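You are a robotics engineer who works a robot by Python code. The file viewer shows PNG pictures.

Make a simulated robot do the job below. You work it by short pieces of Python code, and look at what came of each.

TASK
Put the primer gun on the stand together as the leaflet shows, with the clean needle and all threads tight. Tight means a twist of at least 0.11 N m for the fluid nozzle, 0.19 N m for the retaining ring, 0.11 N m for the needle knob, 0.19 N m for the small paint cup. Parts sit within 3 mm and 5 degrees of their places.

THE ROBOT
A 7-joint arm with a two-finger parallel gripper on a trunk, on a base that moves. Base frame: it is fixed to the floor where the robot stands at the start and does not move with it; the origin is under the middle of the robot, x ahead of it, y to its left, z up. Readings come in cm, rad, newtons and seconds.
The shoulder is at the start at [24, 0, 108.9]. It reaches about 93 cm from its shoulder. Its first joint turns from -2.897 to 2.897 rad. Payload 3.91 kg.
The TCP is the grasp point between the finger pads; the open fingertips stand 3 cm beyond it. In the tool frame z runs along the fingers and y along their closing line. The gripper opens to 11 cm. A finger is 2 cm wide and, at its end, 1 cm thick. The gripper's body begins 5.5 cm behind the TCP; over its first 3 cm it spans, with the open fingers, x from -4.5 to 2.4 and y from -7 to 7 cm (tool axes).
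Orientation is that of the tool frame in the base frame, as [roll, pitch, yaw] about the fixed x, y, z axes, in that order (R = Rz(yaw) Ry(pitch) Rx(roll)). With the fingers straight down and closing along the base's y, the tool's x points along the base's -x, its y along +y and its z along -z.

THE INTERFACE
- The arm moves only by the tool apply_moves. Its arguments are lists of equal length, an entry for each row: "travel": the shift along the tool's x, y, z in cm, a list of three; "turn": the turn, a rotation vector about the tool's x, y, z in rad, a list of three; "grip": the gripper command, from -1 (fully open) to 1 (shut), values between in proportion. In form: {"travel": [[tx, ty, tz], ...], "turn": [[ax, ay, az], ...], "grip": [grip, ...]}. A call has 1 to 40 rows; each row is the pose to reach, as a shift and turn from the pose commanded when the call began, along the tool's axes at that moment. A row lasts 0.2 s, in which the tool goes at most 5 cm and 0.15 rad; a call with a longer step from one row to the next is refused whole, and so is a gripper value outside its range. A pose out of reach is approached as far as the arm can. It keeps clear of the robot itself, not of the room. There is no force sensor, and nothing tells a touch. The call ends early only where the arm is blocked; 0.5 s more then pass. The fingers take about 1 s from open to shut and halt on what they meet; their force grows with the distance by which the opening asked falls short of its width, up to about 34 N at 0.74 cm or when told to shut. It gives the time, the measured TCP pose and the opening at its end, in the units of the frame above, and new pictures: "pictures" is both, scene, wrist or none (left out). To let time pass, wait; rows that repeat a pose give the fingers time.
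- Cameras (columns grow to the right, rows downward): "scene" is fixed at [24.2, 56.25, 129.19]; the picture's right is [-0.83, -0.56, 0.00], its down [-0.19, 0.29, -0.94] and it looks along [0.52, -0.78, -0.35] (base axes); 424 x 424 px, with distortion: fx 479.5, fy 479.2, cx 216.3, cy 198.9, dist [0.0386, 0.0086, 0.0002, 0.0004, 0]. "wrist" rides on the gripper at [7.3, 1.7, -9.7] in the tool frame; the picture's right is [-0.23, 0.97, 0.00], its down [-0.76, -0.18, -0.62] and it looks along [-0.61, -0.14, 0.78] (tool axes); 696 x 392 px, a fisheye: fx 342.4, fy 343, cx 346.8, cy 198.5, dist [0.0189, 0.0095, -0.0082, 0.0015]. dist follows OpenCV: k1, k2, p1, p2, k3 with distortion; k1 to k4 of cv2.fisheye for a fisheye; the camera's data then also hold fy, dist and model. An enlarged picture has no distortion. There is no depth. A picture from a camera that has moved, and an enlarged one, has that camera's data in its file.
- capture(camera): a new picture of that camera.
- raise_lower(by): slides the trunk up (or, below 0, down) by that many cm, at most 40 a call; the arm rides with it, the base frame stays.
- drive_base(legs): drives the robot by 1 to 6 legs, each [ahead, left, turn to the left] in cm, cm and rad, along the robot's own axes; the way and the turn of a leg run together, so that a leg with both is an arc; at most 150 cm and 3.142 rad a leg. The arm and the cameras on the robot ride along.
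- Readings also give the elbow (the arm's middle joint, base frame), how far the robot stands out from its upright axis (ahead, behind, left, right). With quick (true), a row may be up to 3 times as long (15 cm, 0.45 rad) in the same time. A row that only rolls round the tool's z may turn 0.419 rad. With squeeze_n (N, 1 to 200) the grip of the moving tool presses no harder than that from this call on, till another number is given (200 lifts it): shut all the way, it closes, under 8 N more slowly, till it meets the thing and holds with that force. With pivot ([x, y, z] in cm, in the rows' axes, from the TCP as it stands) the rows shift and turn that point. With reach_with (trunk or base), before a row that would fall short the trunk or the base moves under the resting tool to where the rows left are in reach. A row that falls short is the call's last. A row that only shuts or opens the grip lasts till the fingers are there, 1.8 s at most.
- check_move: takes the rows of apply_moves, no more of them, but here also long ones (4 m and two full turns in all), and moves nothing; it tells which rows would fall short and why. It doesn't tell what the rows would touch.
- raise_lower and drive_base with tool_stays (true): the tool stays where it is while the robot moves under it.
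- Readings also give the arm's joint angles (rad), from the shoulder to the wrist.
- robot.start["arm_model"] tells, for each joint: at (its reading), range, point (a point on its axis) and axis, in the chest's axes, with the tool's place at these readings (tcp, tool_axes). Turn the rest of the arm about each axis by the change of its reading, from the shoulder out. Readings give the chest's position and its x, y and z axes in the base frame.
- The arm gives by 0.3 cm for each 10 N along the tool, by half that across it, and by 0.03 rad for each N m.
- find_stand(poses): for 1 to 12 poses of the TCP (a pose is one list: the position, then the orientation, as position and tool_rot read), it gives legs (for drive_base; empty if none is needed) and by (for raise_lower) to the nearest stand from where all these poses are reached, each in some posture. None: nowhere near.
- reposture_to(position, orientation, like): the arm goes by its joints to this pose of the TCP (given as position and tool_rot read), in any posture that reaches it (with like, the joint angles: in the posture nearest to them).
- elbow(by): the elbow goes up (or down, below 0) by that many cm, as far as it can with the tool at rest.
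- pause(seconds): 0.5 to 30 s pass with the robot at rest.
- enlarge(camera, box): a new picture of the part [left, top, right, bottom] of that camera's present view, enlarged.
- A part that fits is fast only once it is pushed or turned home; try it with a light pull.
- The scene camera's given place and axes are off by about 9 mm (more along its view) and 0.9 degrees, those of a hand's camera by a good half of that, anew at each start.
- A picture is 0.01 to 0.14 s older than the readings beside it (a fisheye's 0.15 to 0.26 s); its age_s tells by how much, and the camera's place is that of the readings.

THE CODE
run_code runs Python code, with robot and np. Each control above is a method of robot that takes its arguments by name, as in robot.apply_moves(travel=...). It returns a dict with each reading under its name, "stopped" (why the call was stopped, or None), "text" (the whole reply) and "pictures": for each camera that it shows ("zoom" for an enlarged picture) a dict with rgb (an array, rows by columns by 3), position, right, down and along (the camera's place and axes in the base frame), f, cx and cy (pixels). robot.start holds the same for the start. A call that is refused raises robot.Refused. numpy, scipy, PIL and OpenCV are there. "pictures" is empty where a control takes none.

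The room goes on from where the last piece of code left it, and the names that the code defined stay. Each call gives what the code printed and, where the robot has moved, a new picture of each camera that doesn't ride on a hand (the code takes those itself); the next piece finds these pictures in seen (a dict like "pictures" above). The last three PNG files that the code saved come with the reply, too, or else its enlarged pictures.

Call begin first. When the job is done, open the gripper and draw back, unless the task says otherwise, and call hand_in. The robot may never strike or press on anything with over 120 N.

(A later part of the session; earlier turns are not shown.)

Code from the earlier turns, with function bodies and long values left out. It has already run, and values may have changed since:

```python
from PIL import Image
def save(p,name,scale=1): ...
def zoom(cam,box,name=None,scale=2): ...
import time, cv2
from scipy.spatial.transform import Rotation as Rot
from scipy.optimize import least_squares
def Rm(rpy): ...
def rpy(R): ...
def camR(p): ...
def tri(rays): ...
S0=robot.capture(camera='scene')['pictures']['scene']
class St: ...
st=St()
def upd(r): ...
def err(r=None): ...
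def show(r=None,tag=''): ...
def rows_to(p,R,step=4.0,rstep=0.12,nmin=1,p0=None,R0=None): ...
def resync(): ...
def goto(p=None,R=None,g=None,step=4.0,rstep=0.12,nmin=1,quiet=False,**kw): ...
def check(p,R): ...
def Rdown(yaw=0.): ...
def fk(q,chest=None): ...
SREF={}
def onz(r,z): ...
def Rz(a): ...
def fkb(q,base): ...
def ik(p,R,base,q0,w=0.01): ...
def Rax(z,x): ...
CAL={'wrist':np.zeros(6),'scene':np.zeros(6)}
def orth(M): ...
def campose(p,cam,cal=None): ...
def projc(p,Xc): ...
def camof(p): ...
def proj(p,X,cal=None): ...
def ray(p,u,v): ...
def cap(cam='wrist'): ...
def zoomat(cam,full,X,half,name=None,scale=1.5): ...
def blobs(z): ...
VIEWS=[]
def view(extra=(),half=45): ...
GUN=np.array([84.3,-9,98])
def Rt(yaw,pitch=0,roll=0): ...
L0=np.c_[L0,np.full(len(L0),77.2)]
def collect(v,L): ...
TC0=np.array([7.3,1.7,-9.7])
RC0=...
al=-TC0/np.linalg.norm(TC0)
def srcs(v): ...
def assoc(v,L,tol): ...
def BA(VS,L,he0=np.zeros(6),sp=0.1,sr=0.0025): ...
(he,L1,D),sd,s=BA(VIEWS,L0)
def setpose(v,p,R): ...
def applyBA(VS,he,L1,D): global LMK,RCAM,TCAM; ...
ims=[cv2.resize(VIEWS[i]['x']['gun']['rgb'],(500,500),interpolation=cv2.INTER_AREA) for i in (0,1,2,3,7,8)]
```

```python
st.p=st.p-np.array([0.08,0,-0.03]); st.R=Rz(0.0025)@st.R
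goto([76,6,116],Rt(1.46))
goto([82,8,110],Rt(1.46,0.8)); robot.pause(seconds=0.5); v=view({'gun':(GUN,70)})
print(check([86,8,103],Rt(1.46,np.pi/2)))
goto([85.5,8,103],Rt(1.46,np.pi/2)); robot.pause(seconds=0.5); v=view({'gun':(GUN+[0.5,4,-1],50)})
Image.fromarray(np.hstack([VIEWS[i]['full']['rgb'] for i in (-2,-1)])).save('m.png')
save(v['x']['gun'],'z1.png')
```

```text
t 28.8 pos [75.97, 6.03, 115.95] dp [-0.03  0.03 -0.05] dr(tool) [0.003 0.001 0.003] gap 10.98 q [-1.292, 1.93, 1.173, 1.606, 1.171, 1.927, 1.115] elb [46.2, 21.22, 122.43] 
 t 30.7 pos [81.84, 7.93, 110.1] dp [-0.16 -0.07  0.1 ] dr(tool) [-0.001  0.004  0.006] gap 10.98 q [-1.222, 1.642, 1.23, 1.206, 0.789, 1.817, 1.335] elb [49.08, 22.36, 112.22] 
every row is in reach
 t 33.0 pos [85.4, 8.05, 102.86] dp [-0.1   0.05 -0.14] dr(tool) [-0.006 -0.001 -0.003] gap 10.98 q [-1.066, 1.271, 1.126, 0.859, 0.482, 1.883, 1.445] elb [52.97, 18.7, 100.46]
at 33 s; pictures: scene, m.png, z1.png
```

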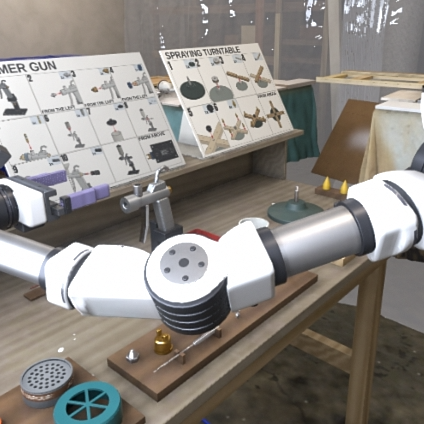

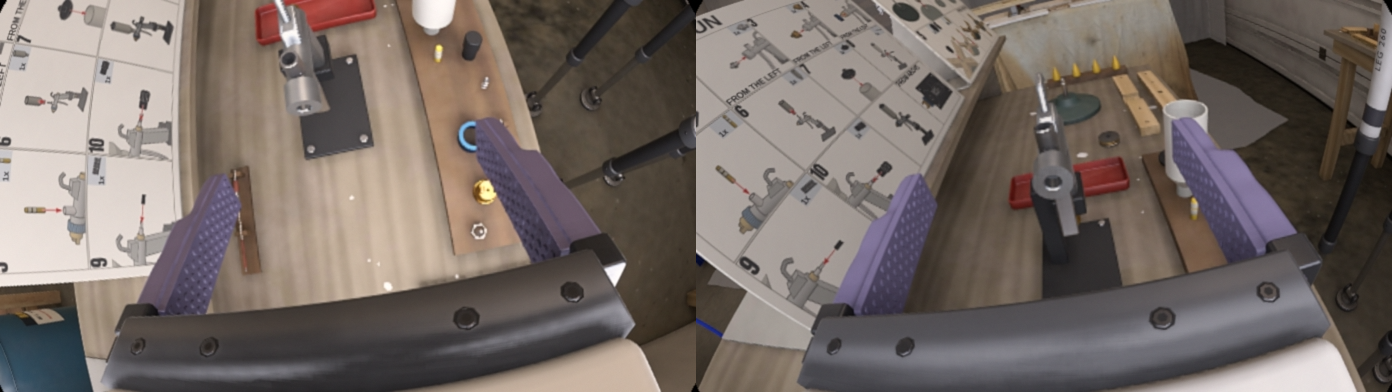

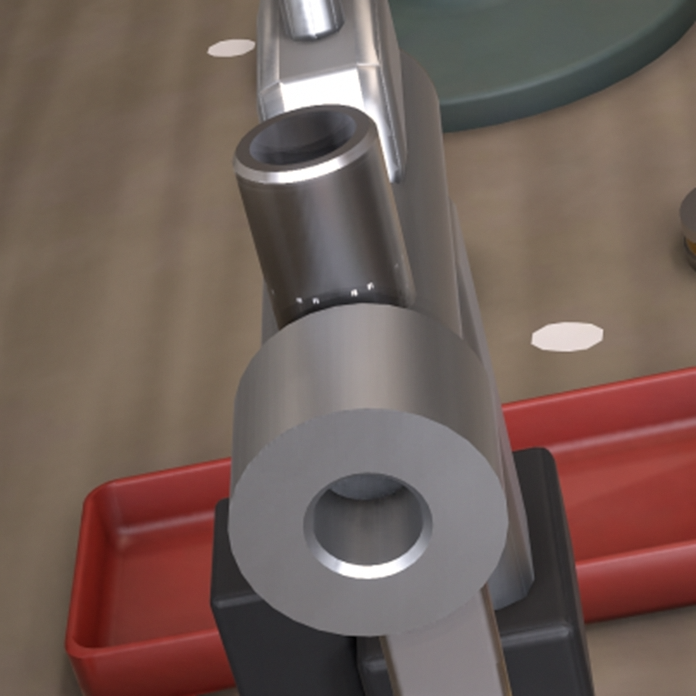

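```python
def Rroll(R,a): return R@Rot.from_rotvec([0,0,a]).as_matrix()
RF=Rt(1.46,np.pi/2)
goto([85.5,6,100.5],Rroll(RF,-0.6)); robot.pause(seconds=0.5); v=view({'gun':(GUN+[0.5,3,-1],60)})
goto([85.5,6,100.5],Rroll(RF,0.7)); robot.pause(seconds=0.5); v=view({'gun':(GUN+[0.5,3,-1],60)})
goto([85.5,6,100.5],Rroll(RF,1.4)); robot.pause(seconds=0.5); v=view({'gun':(GUN+[0.5,3,-1],70)})
ims=[cv2.resize(VIEWS[i]['x']['gun']['rgb'],(464,464),interpolation=cv2.INTER_AREA) for i in (-3,-2,-1)]
Image.fromarray(np.vstack([np.hstack([VIEWS[i]['full']['rgb'] for i in (-3,-1)]),np.hstack(ims)])).save('m.png')
zoom('scene',[0,130,170,300],'z1.png')
```

```text
t 34.8 pos [85.4, 6.04, 100.59] dp [-0.1   0.04  0.09] dr(tool) [ 0.001 -0.006 -0.002] gap 10.98 q [-1.098, 1.265, 1.25, 0.93, 0.426, 1.808, 0.906] elb [52.59, 18.73, 99.92] 
 t 38.0 pos [85.52, 5.75, 100.6] dp [ 0.02 -0.25  0.1 ] dr(tool) [-0.001 -0.005  0.005] gap 10.98 q [-1.04, 1.154, 0.986, 0.934, 0.642, 1.861, 2.103] elb [52.75, 16.92, 96.99] 
 t 40.1 pos [85.45, 6.04, 100.43] dp [-0.05  0.04 -0.07] dr(tool) [-0.002  0.004 -0.005] gap 10.98 q [-1.007, 1.115, 0.876, 0.93, 0.723, 1.901, 2.758] elb [53.17, 16.1, 95.7]
at 41 s; pictures: scene, m.png, z1.png
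```

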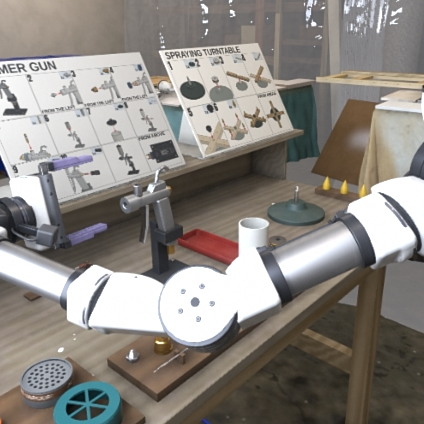

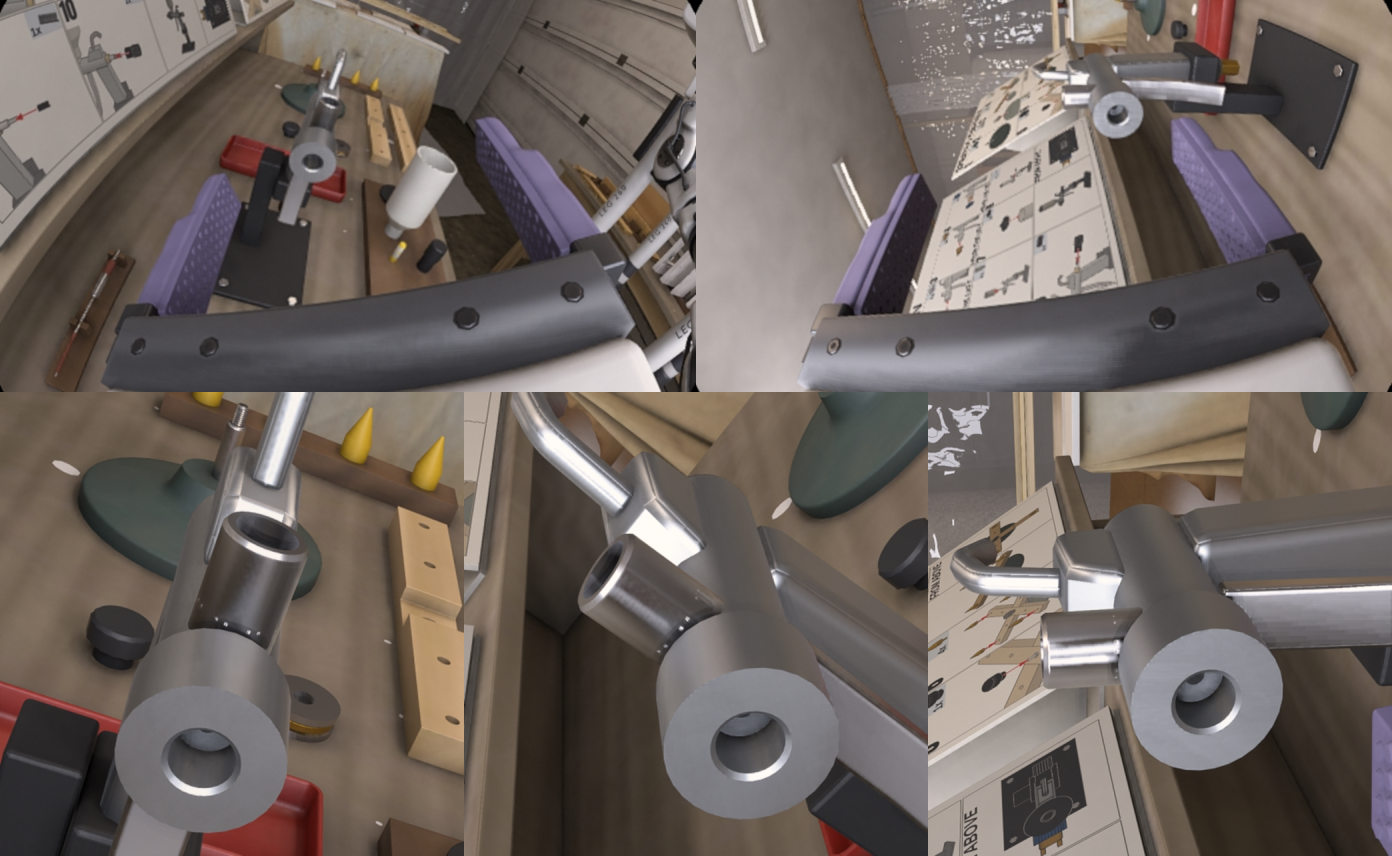

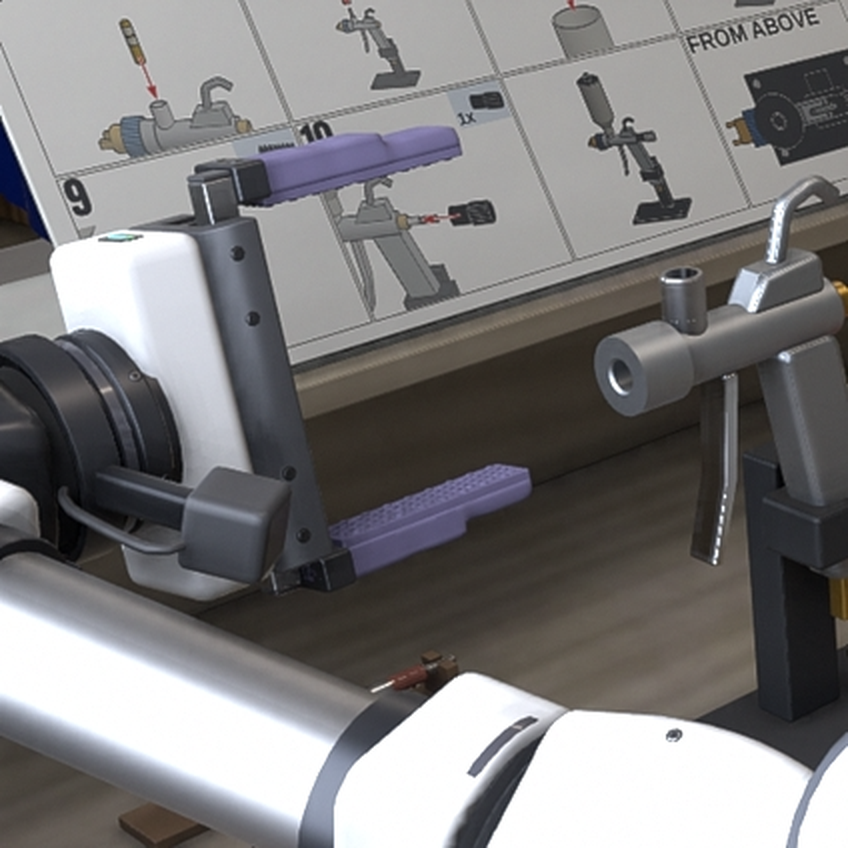

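```python
goto([85.5,6,100.5],Rroll(RF,0))
r=robot.elbow(by=8); upd(r); show()
def basis(n):
    n=np.array(n,float);n/=np.linalg.norm(n); a=np.cross(n,[0,0,1.]) if abs(n[2])<.9 else np.cross(n,[0,1.,0]); a/=np.linalg.norm(a); return a,np.cross(n,a),n
def circ(c,n,r,N=72):
    a,b,n=basis(n); t=np.linspace(0,2*np.pi,N,endpoint=False); return np.array(c)+r*(np.outer(np.cos(t),a)+np.outer(np.sin(t),b))
def draw(z,curves,scale=1.5,col=None,base=None,dots=True):
    im=cv2.resize(z['rgb'],None,fx=scale,fy=scale,interpolation=cv2.INTER_CUBIC) if base is None else base
    cols=[(255,0,0),(0,255,0),(0,255,255),(255,0,255),(255,255,0)]
    for i,c in enumerate(curves):
        for u,v in (proj(z,c)+.5)*scale-.5:
            if abs(u)<5000 and abs(v)<5000: cv2.circle(im,(int(round(u*16)),int(round(v*16))),16,col or cols[i%5],-1,cv2.LINE_AA,4)
    return im
def grid(ims,name,nc=3,sz=500):
    ims=[cv2.resize(i,(sz,int(sz*i.shape[0]/i.shape[1])),interpolation=cv2.INTER_AREA) for i in ims]
    while len(ims)%nc: ims.append(np.zeros_like(ims[0]))
    Image.fromarray(np.vstack([np.hstack(ims[i:i+nc]) for i in range(0,len(ims),nc)])).save(name)
g=lambda i:VIEWS[i]['x']['gun']
k=696/464
print(tri([ray(g(11),368,523),ray(g(12),201*k,(761-392)*k),ray(g(13),(749-464)*k,(744-392)*k),ray(g(14),(1206-928)*k,(701-392)*k),ray(g(7),207*696/500,71*696/500)]))
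k2=696/500
print(tri([ray(g(0),334*k2,277*k2),ray(g(1),307*k2,235*k2),ray(g(2),338*k2,343*k2),ray(g(3),279*k2,387*k2),ray(g(7),237*k2,226*k2),ray(g(8),210*k2,178*k2),ray(g(11),305,140)]))
print(tri([ray(g(0),52*k2,256*k2),ray(g(2),96*k2,147*k2),ray(g(3),200*k2,85*k2)]))
for i in range(10,15):
    VIEWS[i]['obs']=assoc(VIEWS[i],LMK,0.6) if len(collect(VIEWS[i],LMK)) and min(o[3] for o in collect(VIEWS[i],LMK))<2 else []
    print(i,[o[0] for o in VIEWS[i]['obs']])
```

```text
t 43.3 pos [85.46, 6.07, 100.44] dp [-0.04  0.07 -0.06] dr(tool) [-0.003  0.001 -0.001] gap 10.98 q [-1.075, 1.213, 1.134, 0.929, 0.518, 1.831, 1.459] elb [52.67, 18.16, 98.33] 
 t 44.7 pos [85.49, 6.08, 100.47] dp [-0.01  0.08 -0.03] dr(tool) [-0.002  0.001  0.005] gap 10.98 q [-1.115, 1.504, 1.745, 0.929, -0.019, 1.756, 1.756] elb [53.02, 19.88, 106.77] 
(array([85.152, -3.34 , 95.907]), [0.14595313011062694, 0.19012690248888692, 0.08092062055962998, 0.18704975194098125, 0.22737541765529995])
(array([84.718, -6.437, 99.219]), [0.059798736004932414, 0.03283026000170547, 0.058265988365529806, 0.10558211689856893, 0.10454837495692532, 0.05034568634957426, 0.21791913559902246])
(array([ 83.672, -14.369,  96.254]), [0.052788320903948145, 0.012980197209702544, 0.04487970286183677])
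10 [np.int64(3), np.int64(2), np.int64(1), np.int64(4), np.int64(9)]
11 [np.int64(7), np.int64(9)]
12 [np.int64(5), np.int64(5), np.int64(9)]
13 [np.int64(7), np.int64(9), np.int64(7), np.int64(9)]
14 [np.int64(7)]
at 45 s; pictures: scene
```

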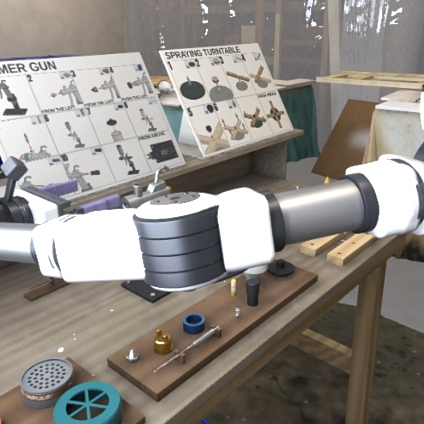

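```python
def grads(z,sig=1.2):
    key='G%.1f'%sig
    if key not in z:
        im=np.sqrt(z['rgb'].astype(np.float32)/255)*255
        im=cv2.GaussianBlur(im,(0,0),sig)
        z[key]=(cv2.Sobel(im,cv2.CV_32F,1,0,ksize=3)/8,cv2.Sobel(im,cv2.CV_32F,0,1,ksize=3)/8)
    return z[key]
def samp(G,uv):
    sh=uv.shape[:-1]; m=uv.reshape(-1,uv.shape[-2],2).astype(np.float32)
    return cv2.remap(G,m[...,0],m[...,1],cv2.INTER_LINEAR,borderMode=cv2.BORDER_CONSTANT).reshape(*sh,-1)
def ngrad(z,uv,nn,sig=1.2):
    gx,gy=grads(z,sig); a=samp(gx,uv)*nn[...,:1]+samp(gy,uv)*nn[...,1:]
    return np.sqrt((a**2).mean(-1))
def curve2d(z,P,T):
    uv=proj(z,P); t=proj(z,P+1e-3*T)-uv; t/=np.linalg.norm(t,axis=1,keepdims=True)+1e-12
    return uv,np.c_[-t[:,1],t[:,0]]
def circT(c,n,r,N=72):
    P=circ(c,n,r,N); return P,np.cross(np.array(n,float)/np.linalg.norm(n),(P-c))/r
def coarse(z,P,T,rng=30,stp=1.5,cap_=4):
    uv,nn=curve2d(z,P,T); o=np.arange(-rng,rng+.1,stp); O=np.array(np.meshgrid(o,o)).reshape(2,-1).T
    sc=np.minimum(ngrad(z,uv[None]+O[:,None],nn[None],2.0),cap_).sum(1); return O[sc.argmax()],sc.max()/len(P)
def edges(z,uv,nn,rng=4,thr=1.0):
    s=np.arange(-rng,rng+.01,.25); G=ngrad(z,uv[:,None]+s[None,:,None]*nn[:,None],nn[:,None])
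    loc=np.zeros_like(G,bool); loc[:,1:-1]=(G[:,1:-1]>=G[:,:-2])&(G[:,1:-1]>=G[:,2:])
    i=(np.sqrt(G)*loc*np.exp(-.5*(s/rng*1.3)**2)).argmax(1); ar=np.arange(len(uv)); ok=(G[ar,i]>thr)&loc[ar,i]
    # sub-pixel centroid round the peak
    w=np.clip(G-0.75*G[ar,i][:,None],0,None)*(abs(s[None]-s[i][:,None])<1.6); d=(w*s).sum(1)/(w.sum(1)+1e-9)
    return uv+d[:,None]*nn,ok
def fitmodel(zs,model,x0,rngs=(6,3,2),prior=None,thr=1.0,verbose=True):
    # model(x,z)->(P,T)
    x=np.array(x0,float)
    for rg in rngs:
        E=[]
        for z in zs:
            P,T=model(x,z); uv,nn=curve2d(z,P,T); e,ok=edges(z,uv,nn,rg,thr); E.append((e,nn,ok))
        def f(x):
            out=[]
            for z,(e,nn,ok) in zip(zs,E):
                P,T=model(x,z); out.append((((proj(z,P)-e)*nn).sum(1))[ok])
            if prior is not None: out.append(prior(x))
            return np.concatenate(out)
        s=least_squares(f,x,loss='cauchy',f_scale=0.6); x=s.x
    if verbose: print('fit',x.round(3),'n',len(s.fun),'inl',(abs(s.fun)<1).mean().round(2),'med',np.median(abs(s.fun)).round(2))
    return x
def shift3(z,X,o):
    C,R=campose(z,camof(z)); d=((X-C)@R)[2]; return X+R@np.r_[o/z['f']*d,0]
def findcirc(z,c,n,rs,rng=30,freer=False,verbose=False,offs=None):
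    c=np.array(c,float); n=np.array(n,float)/np.linalg.norm(n); offs=offs or [0]*len(rs)
    def mk(c,k=1):
        a=[circT(c+o*n,n,r*k) for r,o in zip(rs,offs)]; return np.vstack([q[0] for q in a]),np.vstack([q[1] for q in a])
    o,sc=coarse(z,*mk(c),rng=rng); 
    x=fitmodel([z],lambda x,z:mk(shift3(z,c,x[:2]),x[2]),[o[0],o[1],1],prior=lambda x:np.array([(x[2]-1)*(1 if freer else 30)]),verbose=verbose)
    cc=shift3(z,c,x[:2]); return cc,x[2],mk(cc,x[2])[0],sc
A=np.array([0.133,0.991,0]);A/=np.linalg.norm(A); F=np.array([85.15,-3.34,95.95]); IN=np.array([84.72,-6.44,99.22])
ims=[]
for i in (1,7,11,12,13,14):
    z=g(i); c,k,P,sc=findcirc(z,F,A,[1.3],rng=45,freer=True); c2,k2,P2,sc2=findcirc(z,c,A,[.6],rng=10,freer=True); print(i,c,k*1.3,sc,c2,k2*.6,sc2)
    c3,k3,P3,sc3=findcirc(z,IN,[0,0,1],[.62],rng=45,freer=True); print('   ',c3,k3*.62,sc3)
    ims.append(draw(z,[P,P2,P3],1))
grid(ims,'m.png')
```

```text
1 [85.238 -3.372 96.007] 1.5544653130729256 2.307328147782796 [85.226 -3.348 95.986] 0.6496255236880891 3.4853424796272217
    [84.763 -6.51  99.284] 0.6098911481746078 4.0
7 [85.622 -3.828 96.186] 1.2656014759740277 1.8566106504617172 [85.509 -3.658 96.09 ] 0.5768960714455752 1.316470743388062
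    [84.654 -6.58  99.34 ] 0.6112606028562384 4.0
11 [85.044 -3.26  95.836] 1.550671415517882 1.242690894164018 [85.026 -3.298 95.884] 0.6154857394424044 3.545019198728326
    [84.753 -6.355 99.11 ] 0.6622685595649151 3.0194944840268363
12 [84.576 -3.053 95.884] 1.2973376640180203 1.3319633613563455 [84.613 -2.99  95.782] 0.627371458790865 1.029847143866352
    [85.002 -6.385 98.997] 0.6317280536517514 3.2580683312296825
13 [85.002 -3.577 96.324] 1.2938123343723225 1.1860249763086066 [84.774 -3.71  96.377] 0.7413905185609224 0.907633509620568
    [84.831 -6.313 99.055] 0.6842727636139901 3.385448671138449
14 [85.286 -3.252 96.062] 1.5527671511840133 1.40632596183096 [85.246 -3.276 96.08 ] 0.6130764750138695 3.6582191177175165
    [84.771 -6.407 99.275] 0.6464387501839859 3.508243402095997
at 45 s; pictures: m.png
```

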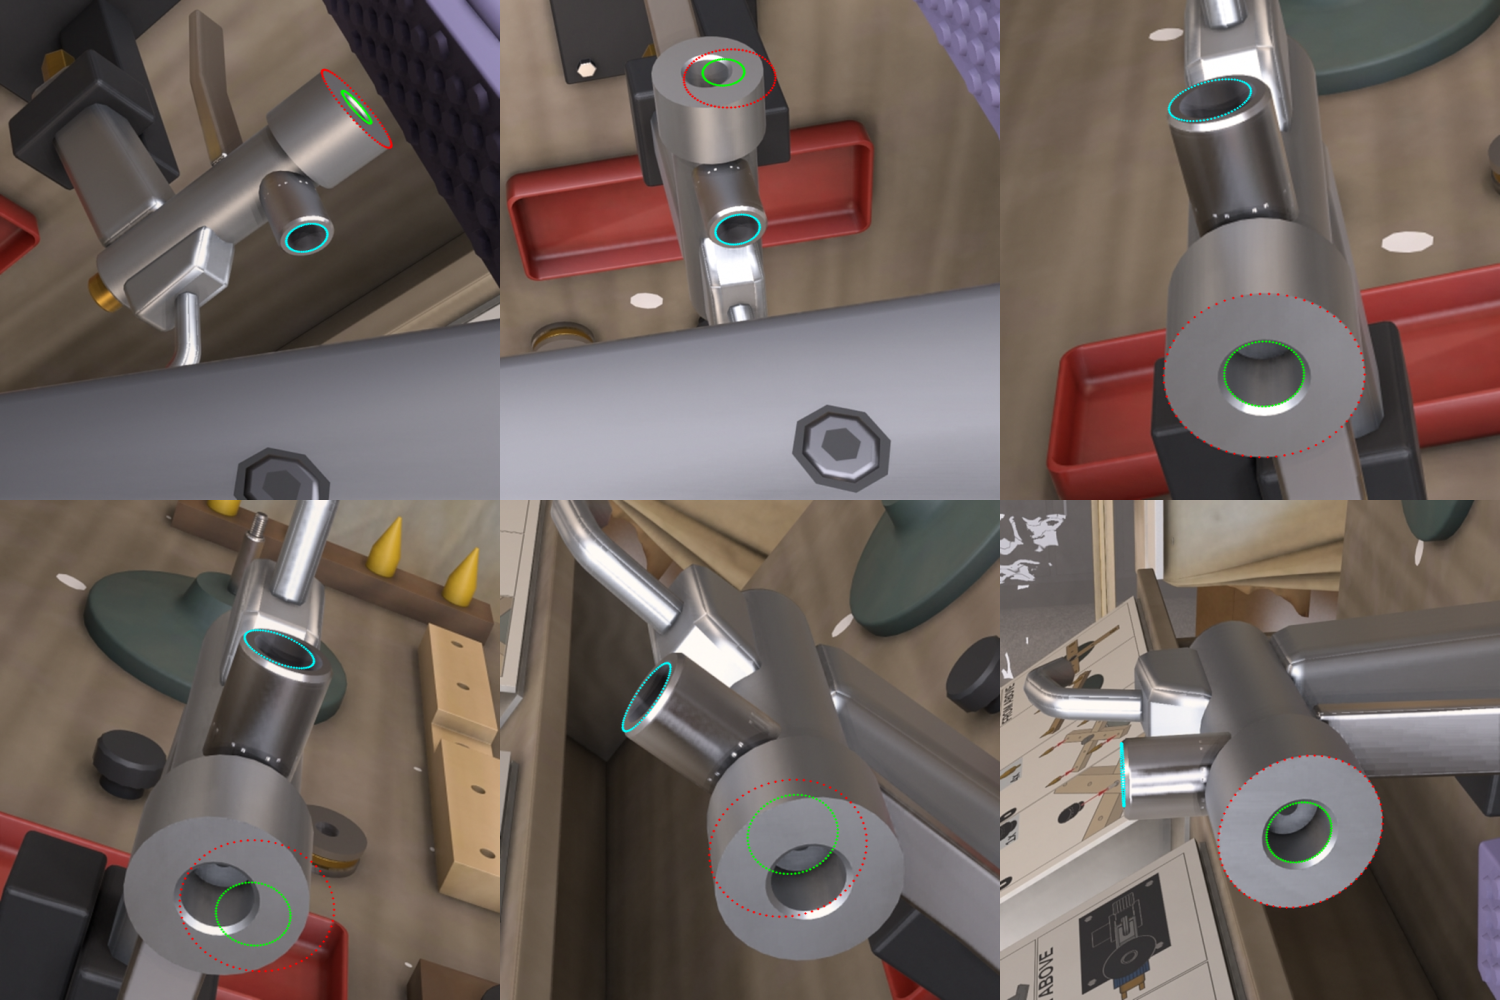

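```python
UP=np.array([0,0,1.]); RB=F-11.12*A; RB[2]=96.1
ims=[]
for i,v in enumerate(VIEWS):
    z=g(i); v['gobs']=[]
    if z is None: continue
    C,Rc=campose(z,'wrist'); cur=[]
    def add(j,c):
        Xc=(c-C)@Rc; v['gobs'].append((j,Xc[0]/Xc[2],Xc[1]/Xc[2]))
    def vis(X): u=proj(z,X)[0]; return (u>40).all() and (u<656).all()
    if (C-F)@A/np.linalg.norm(C-F)>0.15 and vis(F):
        c,k,P,sc=findcirc(z,F,A,[1.55,.71],rng=45); cur.append(P); print(i,'F',c,round(k,3),round(sc,2)); add(0,c)
    if (C-IN)@UP/np.linalg.norm(C-IN)>0.3 and vis(IN) and i not in(9,):
        c,k,P,sc=findcirc(z,IN,UP,[.61,.75],rng=45); cur.append(P); print(i,'IN',c,round(k,3),round(sc,2)); add(1,c)
    if (C-RB)@-A/np.linalg.norm(C-RB)>0.15 and vis(RB):
        c,k,P,sc=findcirc(z,RB,A,[.52,.65],rng=25,freer=True); cur.append(P); print(i,'RB',c,round(k,3),round(sc,2)); add(2,c)
    ims.append(draw(z,cur,1))
grid(ims[:8],'m.png',4,450); grid(ims[8:],'m2.png',4,450)
```

```text
0 IN [84.79  -6.491 99.285] 1.024 3.92
1 F [85.247 -3.372 96.011] 1.004 2.64
1 IN [84.76  -6.517 99.288] 1.02 3.76
2 IN [84.788 -6.449 99.264] 1.024 3.88
3 IN [84.793 -6.403 99.266] 1.025 3.8
3 RB [ 83.761 -14.353  96.13 ] 1.022 3.85
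4 IN [84.692 -6.433 99.236] 1.024 3.71
5 IN [84.677 -6.432 99.237] 1.024 3.76
6 IN [84.705 -6.511 99.242] 1.02 3.68
7 F [85.066 -3.463 96.062] 1.006 3.48
7 IN [84.653 -6.581 99.34 ] 1.017 3.73
8 IN [84.744 -6.471 99.218] 1.017 3.73
10 F [85.139 -3.2   95.925] 1.008 2.64
10 IN [84.718 -6.357 99.206] 1.021 3.32
11 F [85.039 -3.261 95.836] 1.005 3.31
11 IN [84.635 -6.35  99.095] 1.022 3.29
12 F [85.235 -3.223 95.751] 1.009 3.39
12 IN [84.846 -6.337 99.018] 1.028 3.01
13 F [85.16  -3.266 95.792] 1.01 3.48
14 F [85.284 -3.254 96.063] 1.005 3.69
at 45 s; pictures: m.png, m2.png
```

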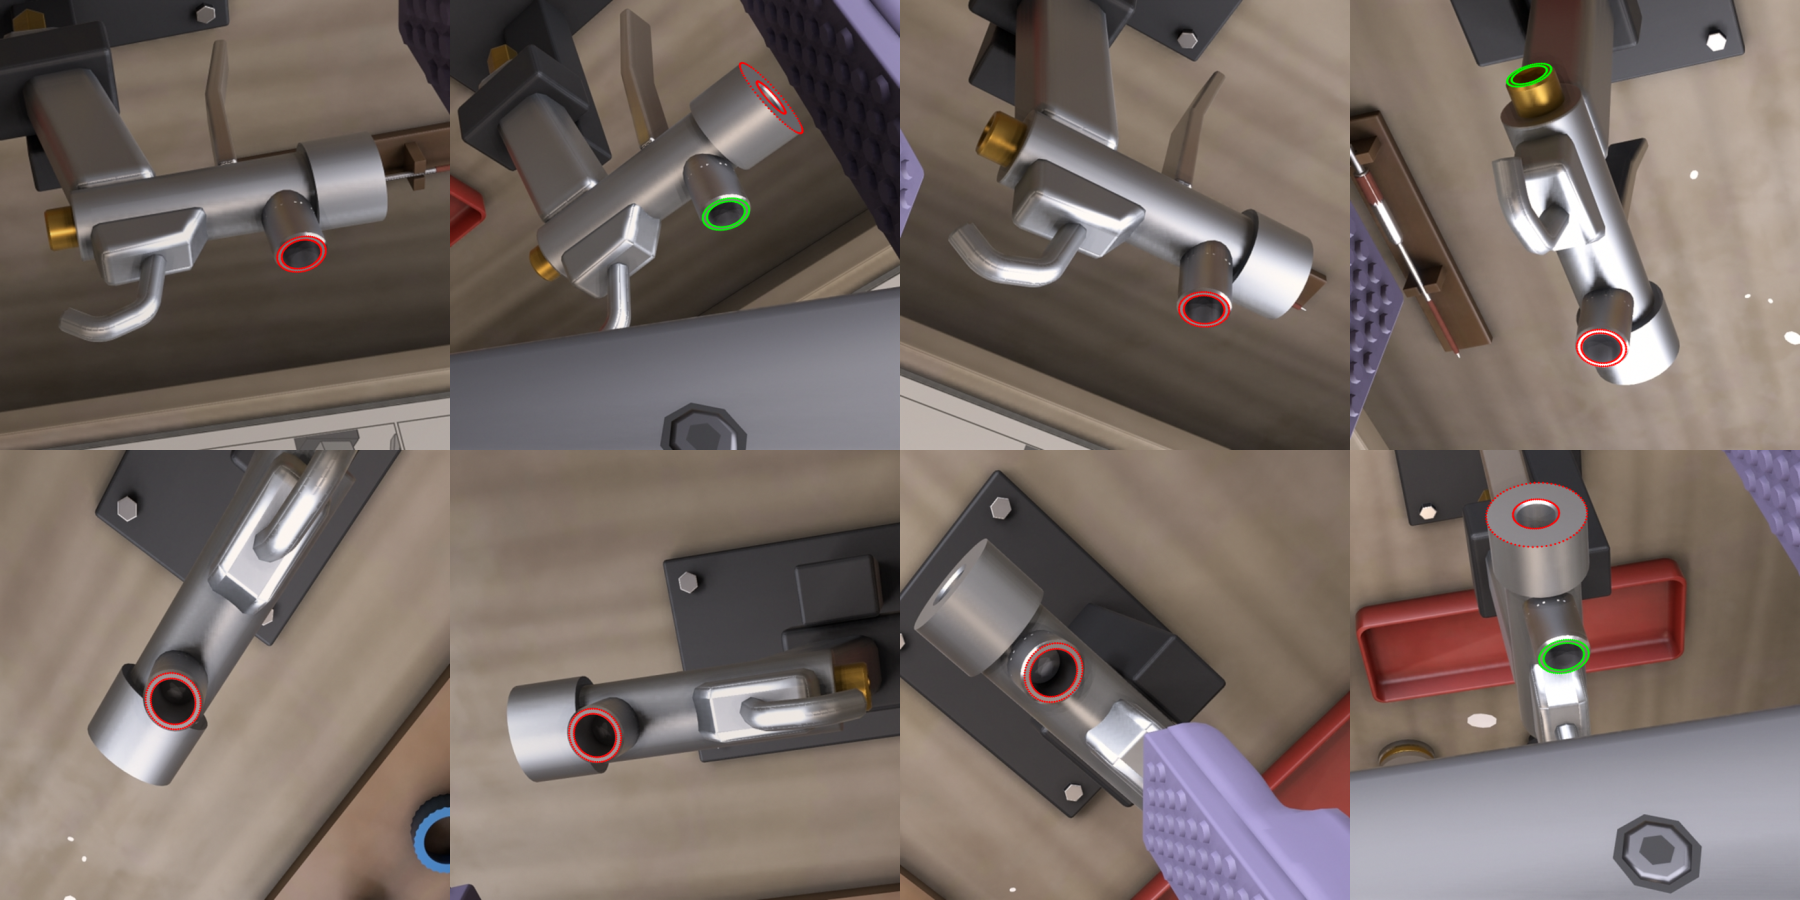

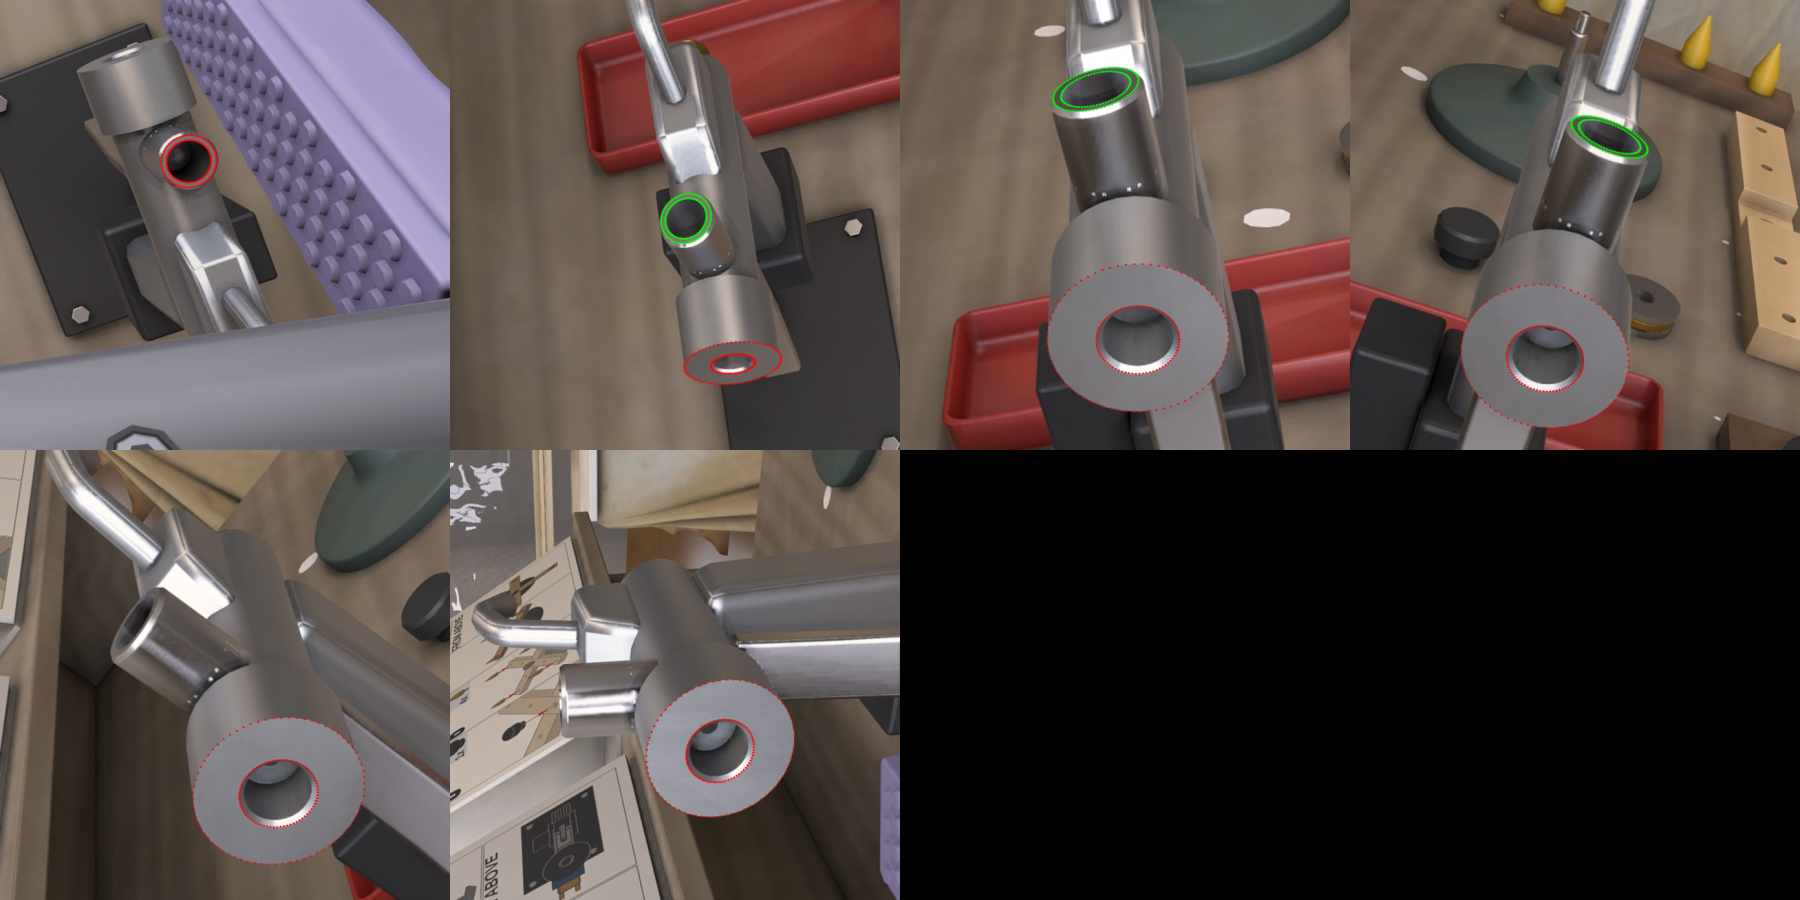

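```python
def gunpts(gp):
    F=gp[:3]; A=np.array([np.sin(gp[3]),np.cos(gp[3]),0]); return np.array([F,F-gp[4]*A+gp[5]*UP,F-gp[6]*A]),A
def BA2(VS,L,gp0,he0,sp=0.08,sr=0.0016):
    n=len(VS); SR=[srcs(v) for v in VS]; nl=2*len(L)
    def unpack(x): return x[:6],np.c_[x[14:14+nl].reshape(-1,2),np.full(len(L),x[6])],x[7:14],x[14+nl:].reshape(n,6)
    def f(x):
        he,LL,gp,D=unpack(x); out=[]; RC=RC0@Rot.from_rotvec(he[3:]).as_matrix(); G,_=gunpts(gp)
        for i,v in enumerate(VS):
            p=SR[i]['read'][0]+D[i,:3]; R=SR[i]['read'][1]@Rot.from_rotvec(D[i,3:]).as_matrix()
            C=p+R@(TC0+he[:3]); Rc=R@RC
            for o,PP,sg in ((np.array(v.get('obs',[])),LL,0.0003),(np.array(v.get('gobs',[])),G,0.0004)):
                if len(o):
                    Xc=(PP[o[:,0].astype(int)]-C)@Rc
                    out.append(((Xc[:,:2]/Xc[:,2:]-o[:,1:3])/sg).ravel())
            for k in ('read','cam'):
                out.append((p-SR[i][k][0])/sp); out.append(Rot.from_matrix(R.T@SR[i][k][1]).as_rotvec()/sr)
        out.append((LL[:,:2]-L[:,:2]).ravel()/3); out.append(he/np.r_[[.5]*3,[.01]*3]); out.append((gp[6:7]-11.1)/.3)
        return np.concatenate(out)
    x0=np.r_[he0,L[:,2].mean(),gp0,L[:,:2].ravel(),np.zeros(6*n)]
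    s=least_squares(f,x0,loss='soft_l1',f_scale=2,x_scale='jac')
    cov=np.linalg.inv(s.jac.T@s.jac)
    return unpack(s.x),np.sqrt(np.diag(cov))[:14],s
gp=np.r_[F,0.133,3.1,3.2,11.1]
(he,L1,gp,D),sd,s=BA2(VIEWS,LMK,gp,he)
print(he.round(4),L1[0,2],gp.round(4),'\n',sd.round(4),s.cost,len(s.fun),np.sort(abs(s.fun))[-8:])
applyBA(VIEWS,he,L1,D); (F,IN,RB),A=gunpts(gp); print(F,IN,RB,A)
for v in VIEWS:
    S=srcs(v); p=v['p'];R=v['R']
    print(len(v['obs']),*[(k,(S[k][0]-p).round(2).tolist(),(Rot.from_matrix(S[k][1]@R.T).as_rotvec()*1000).round(1).tolist()) for k in S])
```

```text
[ 0.388 -0.033  0.254  0.01   0.001  0.008] 76.06932205632602 [85.107 -3.282 96.007  0.125  3.201  3.183 11.164] 
 [0.041 0.019 0.067 0.    0.    0.001 0.062 0.023 0.023 0.029 0.002 0.014 0.015 0.034] 67.75220278702841 437 [1.754 1.863 1.933 1.948 1.993 2.051 2.14  2.17 ]
[85.107 -3.282 96.007] [84.708 -6.458 99.189] [ 83.716 -14.359  96.007] [0.125 0.992 0.   ]
13 ('cmd', [0.09, -0.1, -0.1], [-0.7, 0.3, -2.5]) ('read', [0.09, -0.1, -0.1], [-0.7, 0.3, -2.5]) ('cam', [-0.01, -0.08, -0.13], [0.5, 1.0, 0.7])
7 ('cmd', [-0.0, 0.05, -0.03], [1.2, 0.0, -5.1]) ('read', [-0.04, 0.04, 0.05], [-1.3, -0.2, -2.7]) ('cam', [0.02, -0.02, -0.08], [1.2, -0.4, 0.2])
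10 ('cmd', [0.01, 0.03, -0.02], [2.3, 0.9, -1.9]) ('read', [-0.14, -0.04, -0.07], [-1.6, 1.5, 1.7]) ('cam', [0.03, -0.03, 0.05], [-1.4, 0.0, -0.7])
7 ('cmd', [-0.01, -0.02, -0.02], [2.3, -0.5, -1.9]) ('read', [-0.04, -0.04, 0.07], [0.3, 0.4, -1.3]) ('cam', [0.16, 0.05, 0.06], [1.9, 0.5, 0.1])
5 ('cmd', [0.12, 0.05, 0.04], [-2.2, -4.2, -4.9]) ('read', [-0.08, -0.01, 0.0], [-0.2, 1.1, 0.7]) ('cam', [0.04, 0.03, 0.04], [2.0, -0.8, 0.0])
9 ('cmd', [0.04, 0.02, -0.04], [3.6, -2.0, 0.8]) ('read', [-0.0, -0.03, -0.01], [-1.7, 0.2, 0.7]) ('cam', [0.03, 0.01, 0.03], [1.6, -0.2, 1.2])
7 ('cmd', [0.11, -0.1, -0.02], [0.9, 3.6, -3.6]) ('read', [-0.06, 0.13, 0.02], [0.4, 0.4, 2.5]) ('cam', [0.14, -0.16, 0.06], [-1.2, 0.9, -1.3])
5 ('cmd', [0.18, 0.0, -0.0], [-1.6, 0.2, -0.4]) ('read', [-0.05, -0.03, 0.11], [0.3, -1.6, 2.2]) ('cam', [-0.05, -0.06, 0.02], [0.8, -0.7, 0.1])
6 ('cmd', [0.24, 0.05, -0.12], [2.2, 1.6, -2.4]) ('read', [0.07, 0.14, -0.09], [-2.0, 1.6, 2.3]) ('cam', [0.07, 0.02, -0.01], [-0.9, -0.4, -0.1])
10 ('cmd', [0.09, 0.02, 0.0], [-1.1, -3.4, -0.4]) ('read', [0.04, 0.04, -0.03], [1.1, 0.3, -1.5]) ('cam', [-0.02, 0.06, -0.01], [-0.0, -0.4, 1.1])
5 ('cmd', [0.04, 0.02, -0.08], [1.3, 3.4, 3.2]) ('read', [-0.12, -0.05, 0.02], [-3.1, -0.0, -1.2]) ('cam', [-0.02, 0.06, 0.04], [0.9, -1.3, -1.2])
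2 ('cmd', [-0.03, -0.07, 0.1], [-1.9, -2.6, 4.7]) ('read', [-0.13, -0.02, -0.04], [-1.0, 0.1, -1.3]) ('cam', [-0.09, 0.03, -0.04], [0.8, -0.0, -0.1])
3 ('cmd', [0.06, -0.1, -0.03], [-5.5, 0.5, 2.7]) ('read', [-0.04, -0.06, 0.06], [-0.1, 1.6, 0.1]) ('cam', [0.17, 0.15, -0.08], [1.3, -0.8, -1.0])
4 ('cmd', [-0.06, 0.08, -0.04], [-3.8, 2.0, -1.9]) ('read', [-0.04, -0.17, 0.06], [-0.3, -3.2, 0.6]) ('cam', [-0.01, 0.07, -0.11], [-0.2, 0.1, -1.1])
1 ('cmd', [0.06, 0.01, 0.04], [-1.6, -4.3, 1.4]) ('read', [0.01, 0.05, -0.03], [0.1, 0.7, -2.6]) ('cam', [0.11, 0.01, 0.07], [-1.2, 0.4, 0.5])
at 45 s; pictures: none, as the robot has not moved
```

```python
PARTS={'noz':[69.3,12.9,79],'cap':[67.8,8,80],'ring':[66.7,1,79],'needle':[63.5,3,79.5],'filt':[65.2,-11,80],'spring':[61.3,-6.5,79],'knob':[60.7,-10.5,80],'cup':[64,-15,86],'lid':[63,-22,79]}
goto([82,9,110],Rt(1.46,0.8))
goto([74,8,108],Rt(1.46))
def pview(keys,half=40):
    robot.pause(seconds=0.5)
    return view({k:(PARTS[k],half) for k in keys})
goto([68,7,97],Rt(1.46)); v=pview(['noz','cap','ring'])
goto([68,7,95],Rt(0.6)); v=pview(['noz','cap','ring'])
goto([66,7,95],Rt(-0.125)); v=pview(['noz','cap','ring','needle'])
Image.fromarray(np.hstack([VIEWS[i]['full']['rgb'] for i in (-3,-1)])).save('m.png')
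grid([VIEWS[i]['x'][k]['rgb'] for i in (-3,-2,-1) for k in ('noz','cap','ring') if VIEWS[i]['x'][k] is not None],'m2.png')
```

```text
t 46.5 pos [82.04, 8.83, 109.78] dp [ 0.04 -0.17 -0.22] dr(tool) [-0.001  0.    -0.004] gap 10.98 q [-1.251, 1.967, 1.745, 1.19, 0.342, 1.639, 1.641] elb [47.54, 20.57, 122.92] 
 t 49.1 pos [73.9, 7.99, 107.86] dp [-0.1  -0.01 -0.14] dr(tool) [-0.001 -0.002 -0.005] gap 10.98 q [-1.447, 1.93, 1.356, 1.813, 1.169, 1.681, 1.14] elb [41.5, 23.61, 123.3] 
 t 50.4 pos [67.8, 6.94, 97.09] dp [-0.2  -0.06  0.09] dr(tool) [-0.001  0.002 -0.004] gap 10.98 q [-1.592, 1.806, 1.48, 2.131, 1.321, 1.522, 1.025] elb [37.34, 26.21, 118.5] 
 t 52.8 pos [68.03, 7.02, 95.01] dp [0.03 0.02 0.01] dr(tool) [0.002 0.001 0.001] gap 10.98 q [-1.58, 1.714, 1.489, 2.136, 1.403, 1.562, 1.873] elb [37.4, 27.14, 115.33] 
 t 55.1 pos [66.01, 7.14, 95.11] dp [0.01 0.14 0.11] dr(tool) [0.004 0.001 0.007] gap 10.98 q [-1.621, 1.669, 1.454, 2.194, 1.421, 1.606, 2.583] elb [35.91, 27.54, 113.79]
at 56 s; pictures: scene, m.png, m2.png
```

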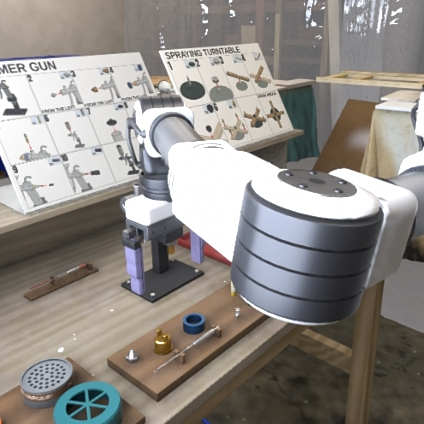

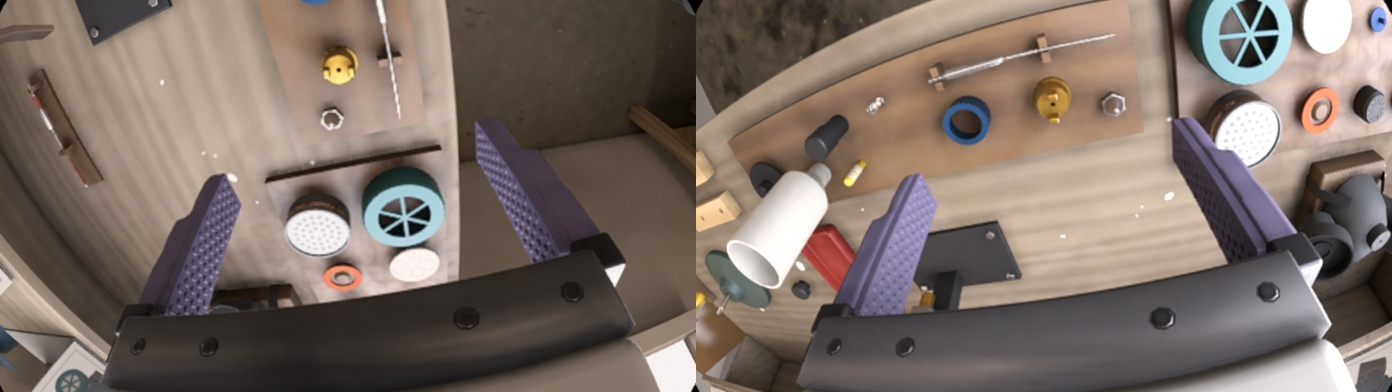

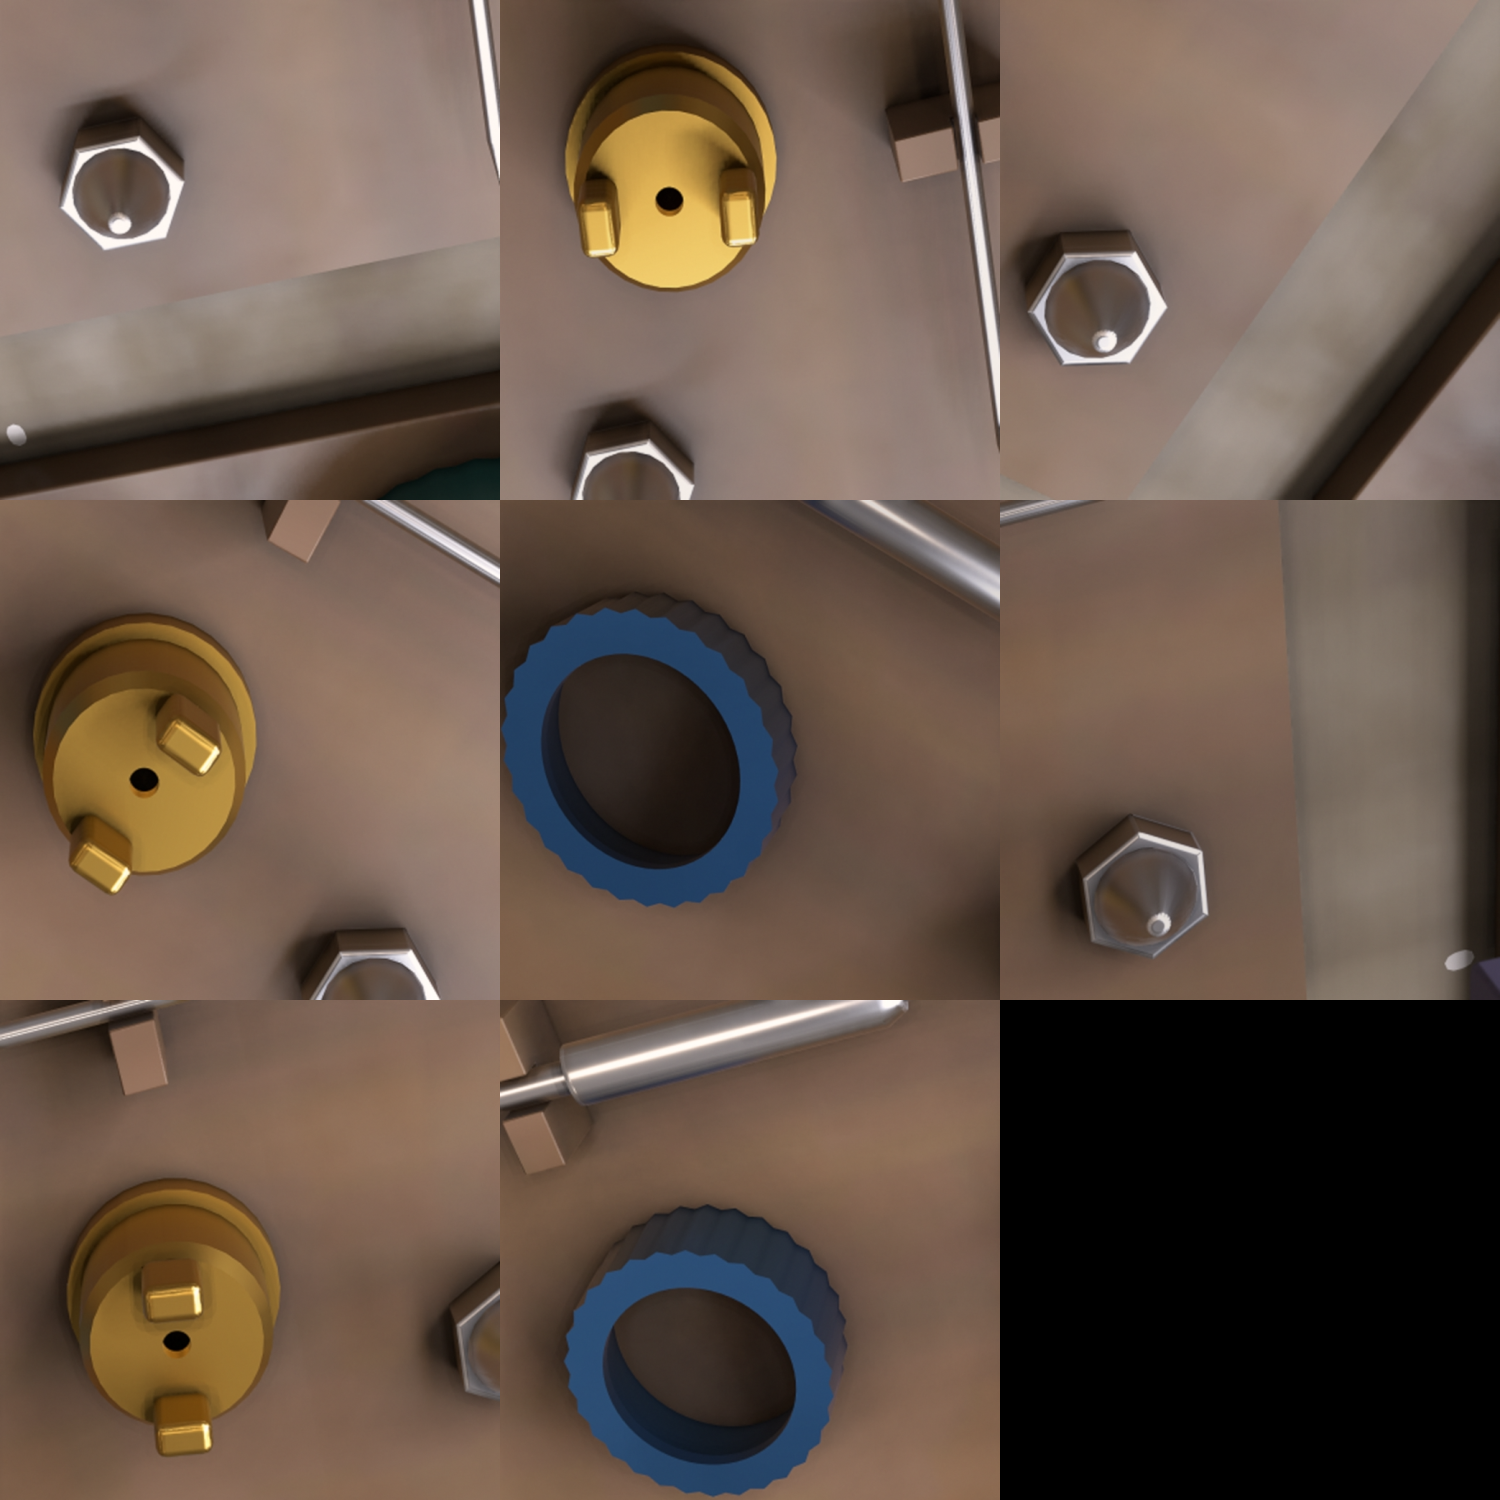

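```python
def localize(v,verbose=True,sp=0.08,sr=0.0016,extra=None):
    if 'obs' not in v:
        o=collect(v,LMK) if v['z'] else []
        v['obs']=[(a[0],a[1],a[2]) for a in o if a[3]<0.5]
    S=srcs(v); G=np.array([F,IN,RB])
    def f(d):
        p=S['read'][0]+d[:3]; R=S['read'][1]@Rot.from_rotvec(d[3:]).as_matrix(); C=p+R@TCAM; Rc=R@RCAM; out=[]
        for o,PP,sg in ((np.array(v.get('obs',[])),LMK,0.0004),(np.array(v.get('gobs',[])),G,0.0004)):
            if len(o):
                Xc=(PP[o[:,0].astype(int)]-C)@Rc; out.append(((Xc[:,:2]/Xc[:,2:]-o[:,1:3])/sg).ravel())
        if extra: out.append(extra(C,Rc))
        for k in ('read','cam'):
            out.append((p-S[k][0])/sp); out.append(Rot.from_matrix(R.T@S[k][1]).as_rotvec()/sr)
        return np.concatenate(out)
    s=least_squares(f,np.zeros(6),loss='soft_l1',f_scale=2); d=s.x
    setpose(v,S['read'][0]+d[:3],S['read'][1]@Rot.from_rotvec(d[3:]).as_matrix())
    v['sd']=np.sqrt(np.diag(np.linalg.inv(s.jac.T@s.jac)))
    if verbose: print('loc n',len(v['obs']),len(v.get('gobs',[])),'cost',round(s.cost,1),'p',v['p'].round(3),'true-cmd',(v['p']-v['cp']).round(3),(Rot.from_matrix(v['R']@v['cR'].T).as_rotvec()*1000).round(1),'sd',v['sd'][:3].round(3))
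for v in VIEWS[15:]: localize(v)
# scene camera
SO=[]
Sf=cap('scene')
for X in [LMK[1],LMK[4],LMK[9],LMK[7],LMK[10]]:
    SREF['d%d'%len(SREF)]=zoomat('scene',Sf,X,36)
for nm,z in SREF.items():
    if z is None or nm.startswith('leaf') or nm=='wide': continue
    for b in blobs(z):
        P=onz(ray(z,b[0],b[1]),LMK[0,2]); d=np.linalg.norm(LMK-P,axis=1); j=d.argmin()
        if d[j]<6: print(nm,np.round(b,1),P,j,(P-LMK[j]).round(2))
z=SREF['gun']; c,k,P,sc=findcirc(z,F,A,[1.55,.71],rng=90); c2,k2,P2,sc2=findcirc(z,IN+c-F,UP,[.625,.765],rng=25); print(c,k,sc,c2,k2,sc2)
Image.fromarray(draw(z,[P,P2],2)).save('m.png')
```

```text
loc n 5 0 cost 3.3 p [67.9    6.992 97.139] true-cmd [-0.1   -0.008  0.139] [-0.8  1.1  3.7] sd [0.029 0.029 0.032]
loc n 5 0 cost 2.0 p [68.034  7.037 95.033] true-cmd [0.034 0.037 0.033] [-2.6 -0.2  0.2] sd [0.024 0.028 0.019]
loc n 7 0 cost 6.9 p [66.157  6.97  95.082] true-cmd [ 0.157 -0.03   0.082] [-2.7 -0.  -3.9] sd [0.029 0.019 0.024]
d9 [310.4  97.8  55.5] [86.208  9.621 76.069] 3 [ 0.48 -1.24  0.  ]
d9 [314.1 125.   57.1] [85.06  10.474 76.069] 3 [-0.67 -0.39  0.  ]
d9 [233.3 187.6 655.6] [84.704 13.788 76.069] 1 [ 0.45 -1.11  0.  ]
d10 [232.8 185.3 107.8] [86.091  0.46  76.069] 4 [ 0.5  -1.55  0.  ]
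d10 [ 13.7 324.   53.7] [86.211  9.624 76.069] 3 [ 0.48 -1.24  0.  ]
d10 [ 17.3 351.1  57.5] [85.067 10.475 76.069] 3 [-0.66 -0.39  0.  ]
d11 [238.6 184.3  30.9] [ 73.754 -21.192  76.069] 9 [ 0.28 -2.39  0.  ]
d12 [ 85.7 413.4  30.1] [ 73.755 -21.204  76.069] 9 [ 0.28 -2.4   0.  ]
d13 [ 27.7  52.2 651.5] [84.713 13.787 76.069] 1 [ 0.46 -1.11  0.  ]
[84.843 -3.881 96.958] 0.9965195222104899 3.5167769434627627 [ 84.462  -7.076 100.211] 0.9749643787270076 3.7538651033659516
at 56 s; pictures: m.png
```

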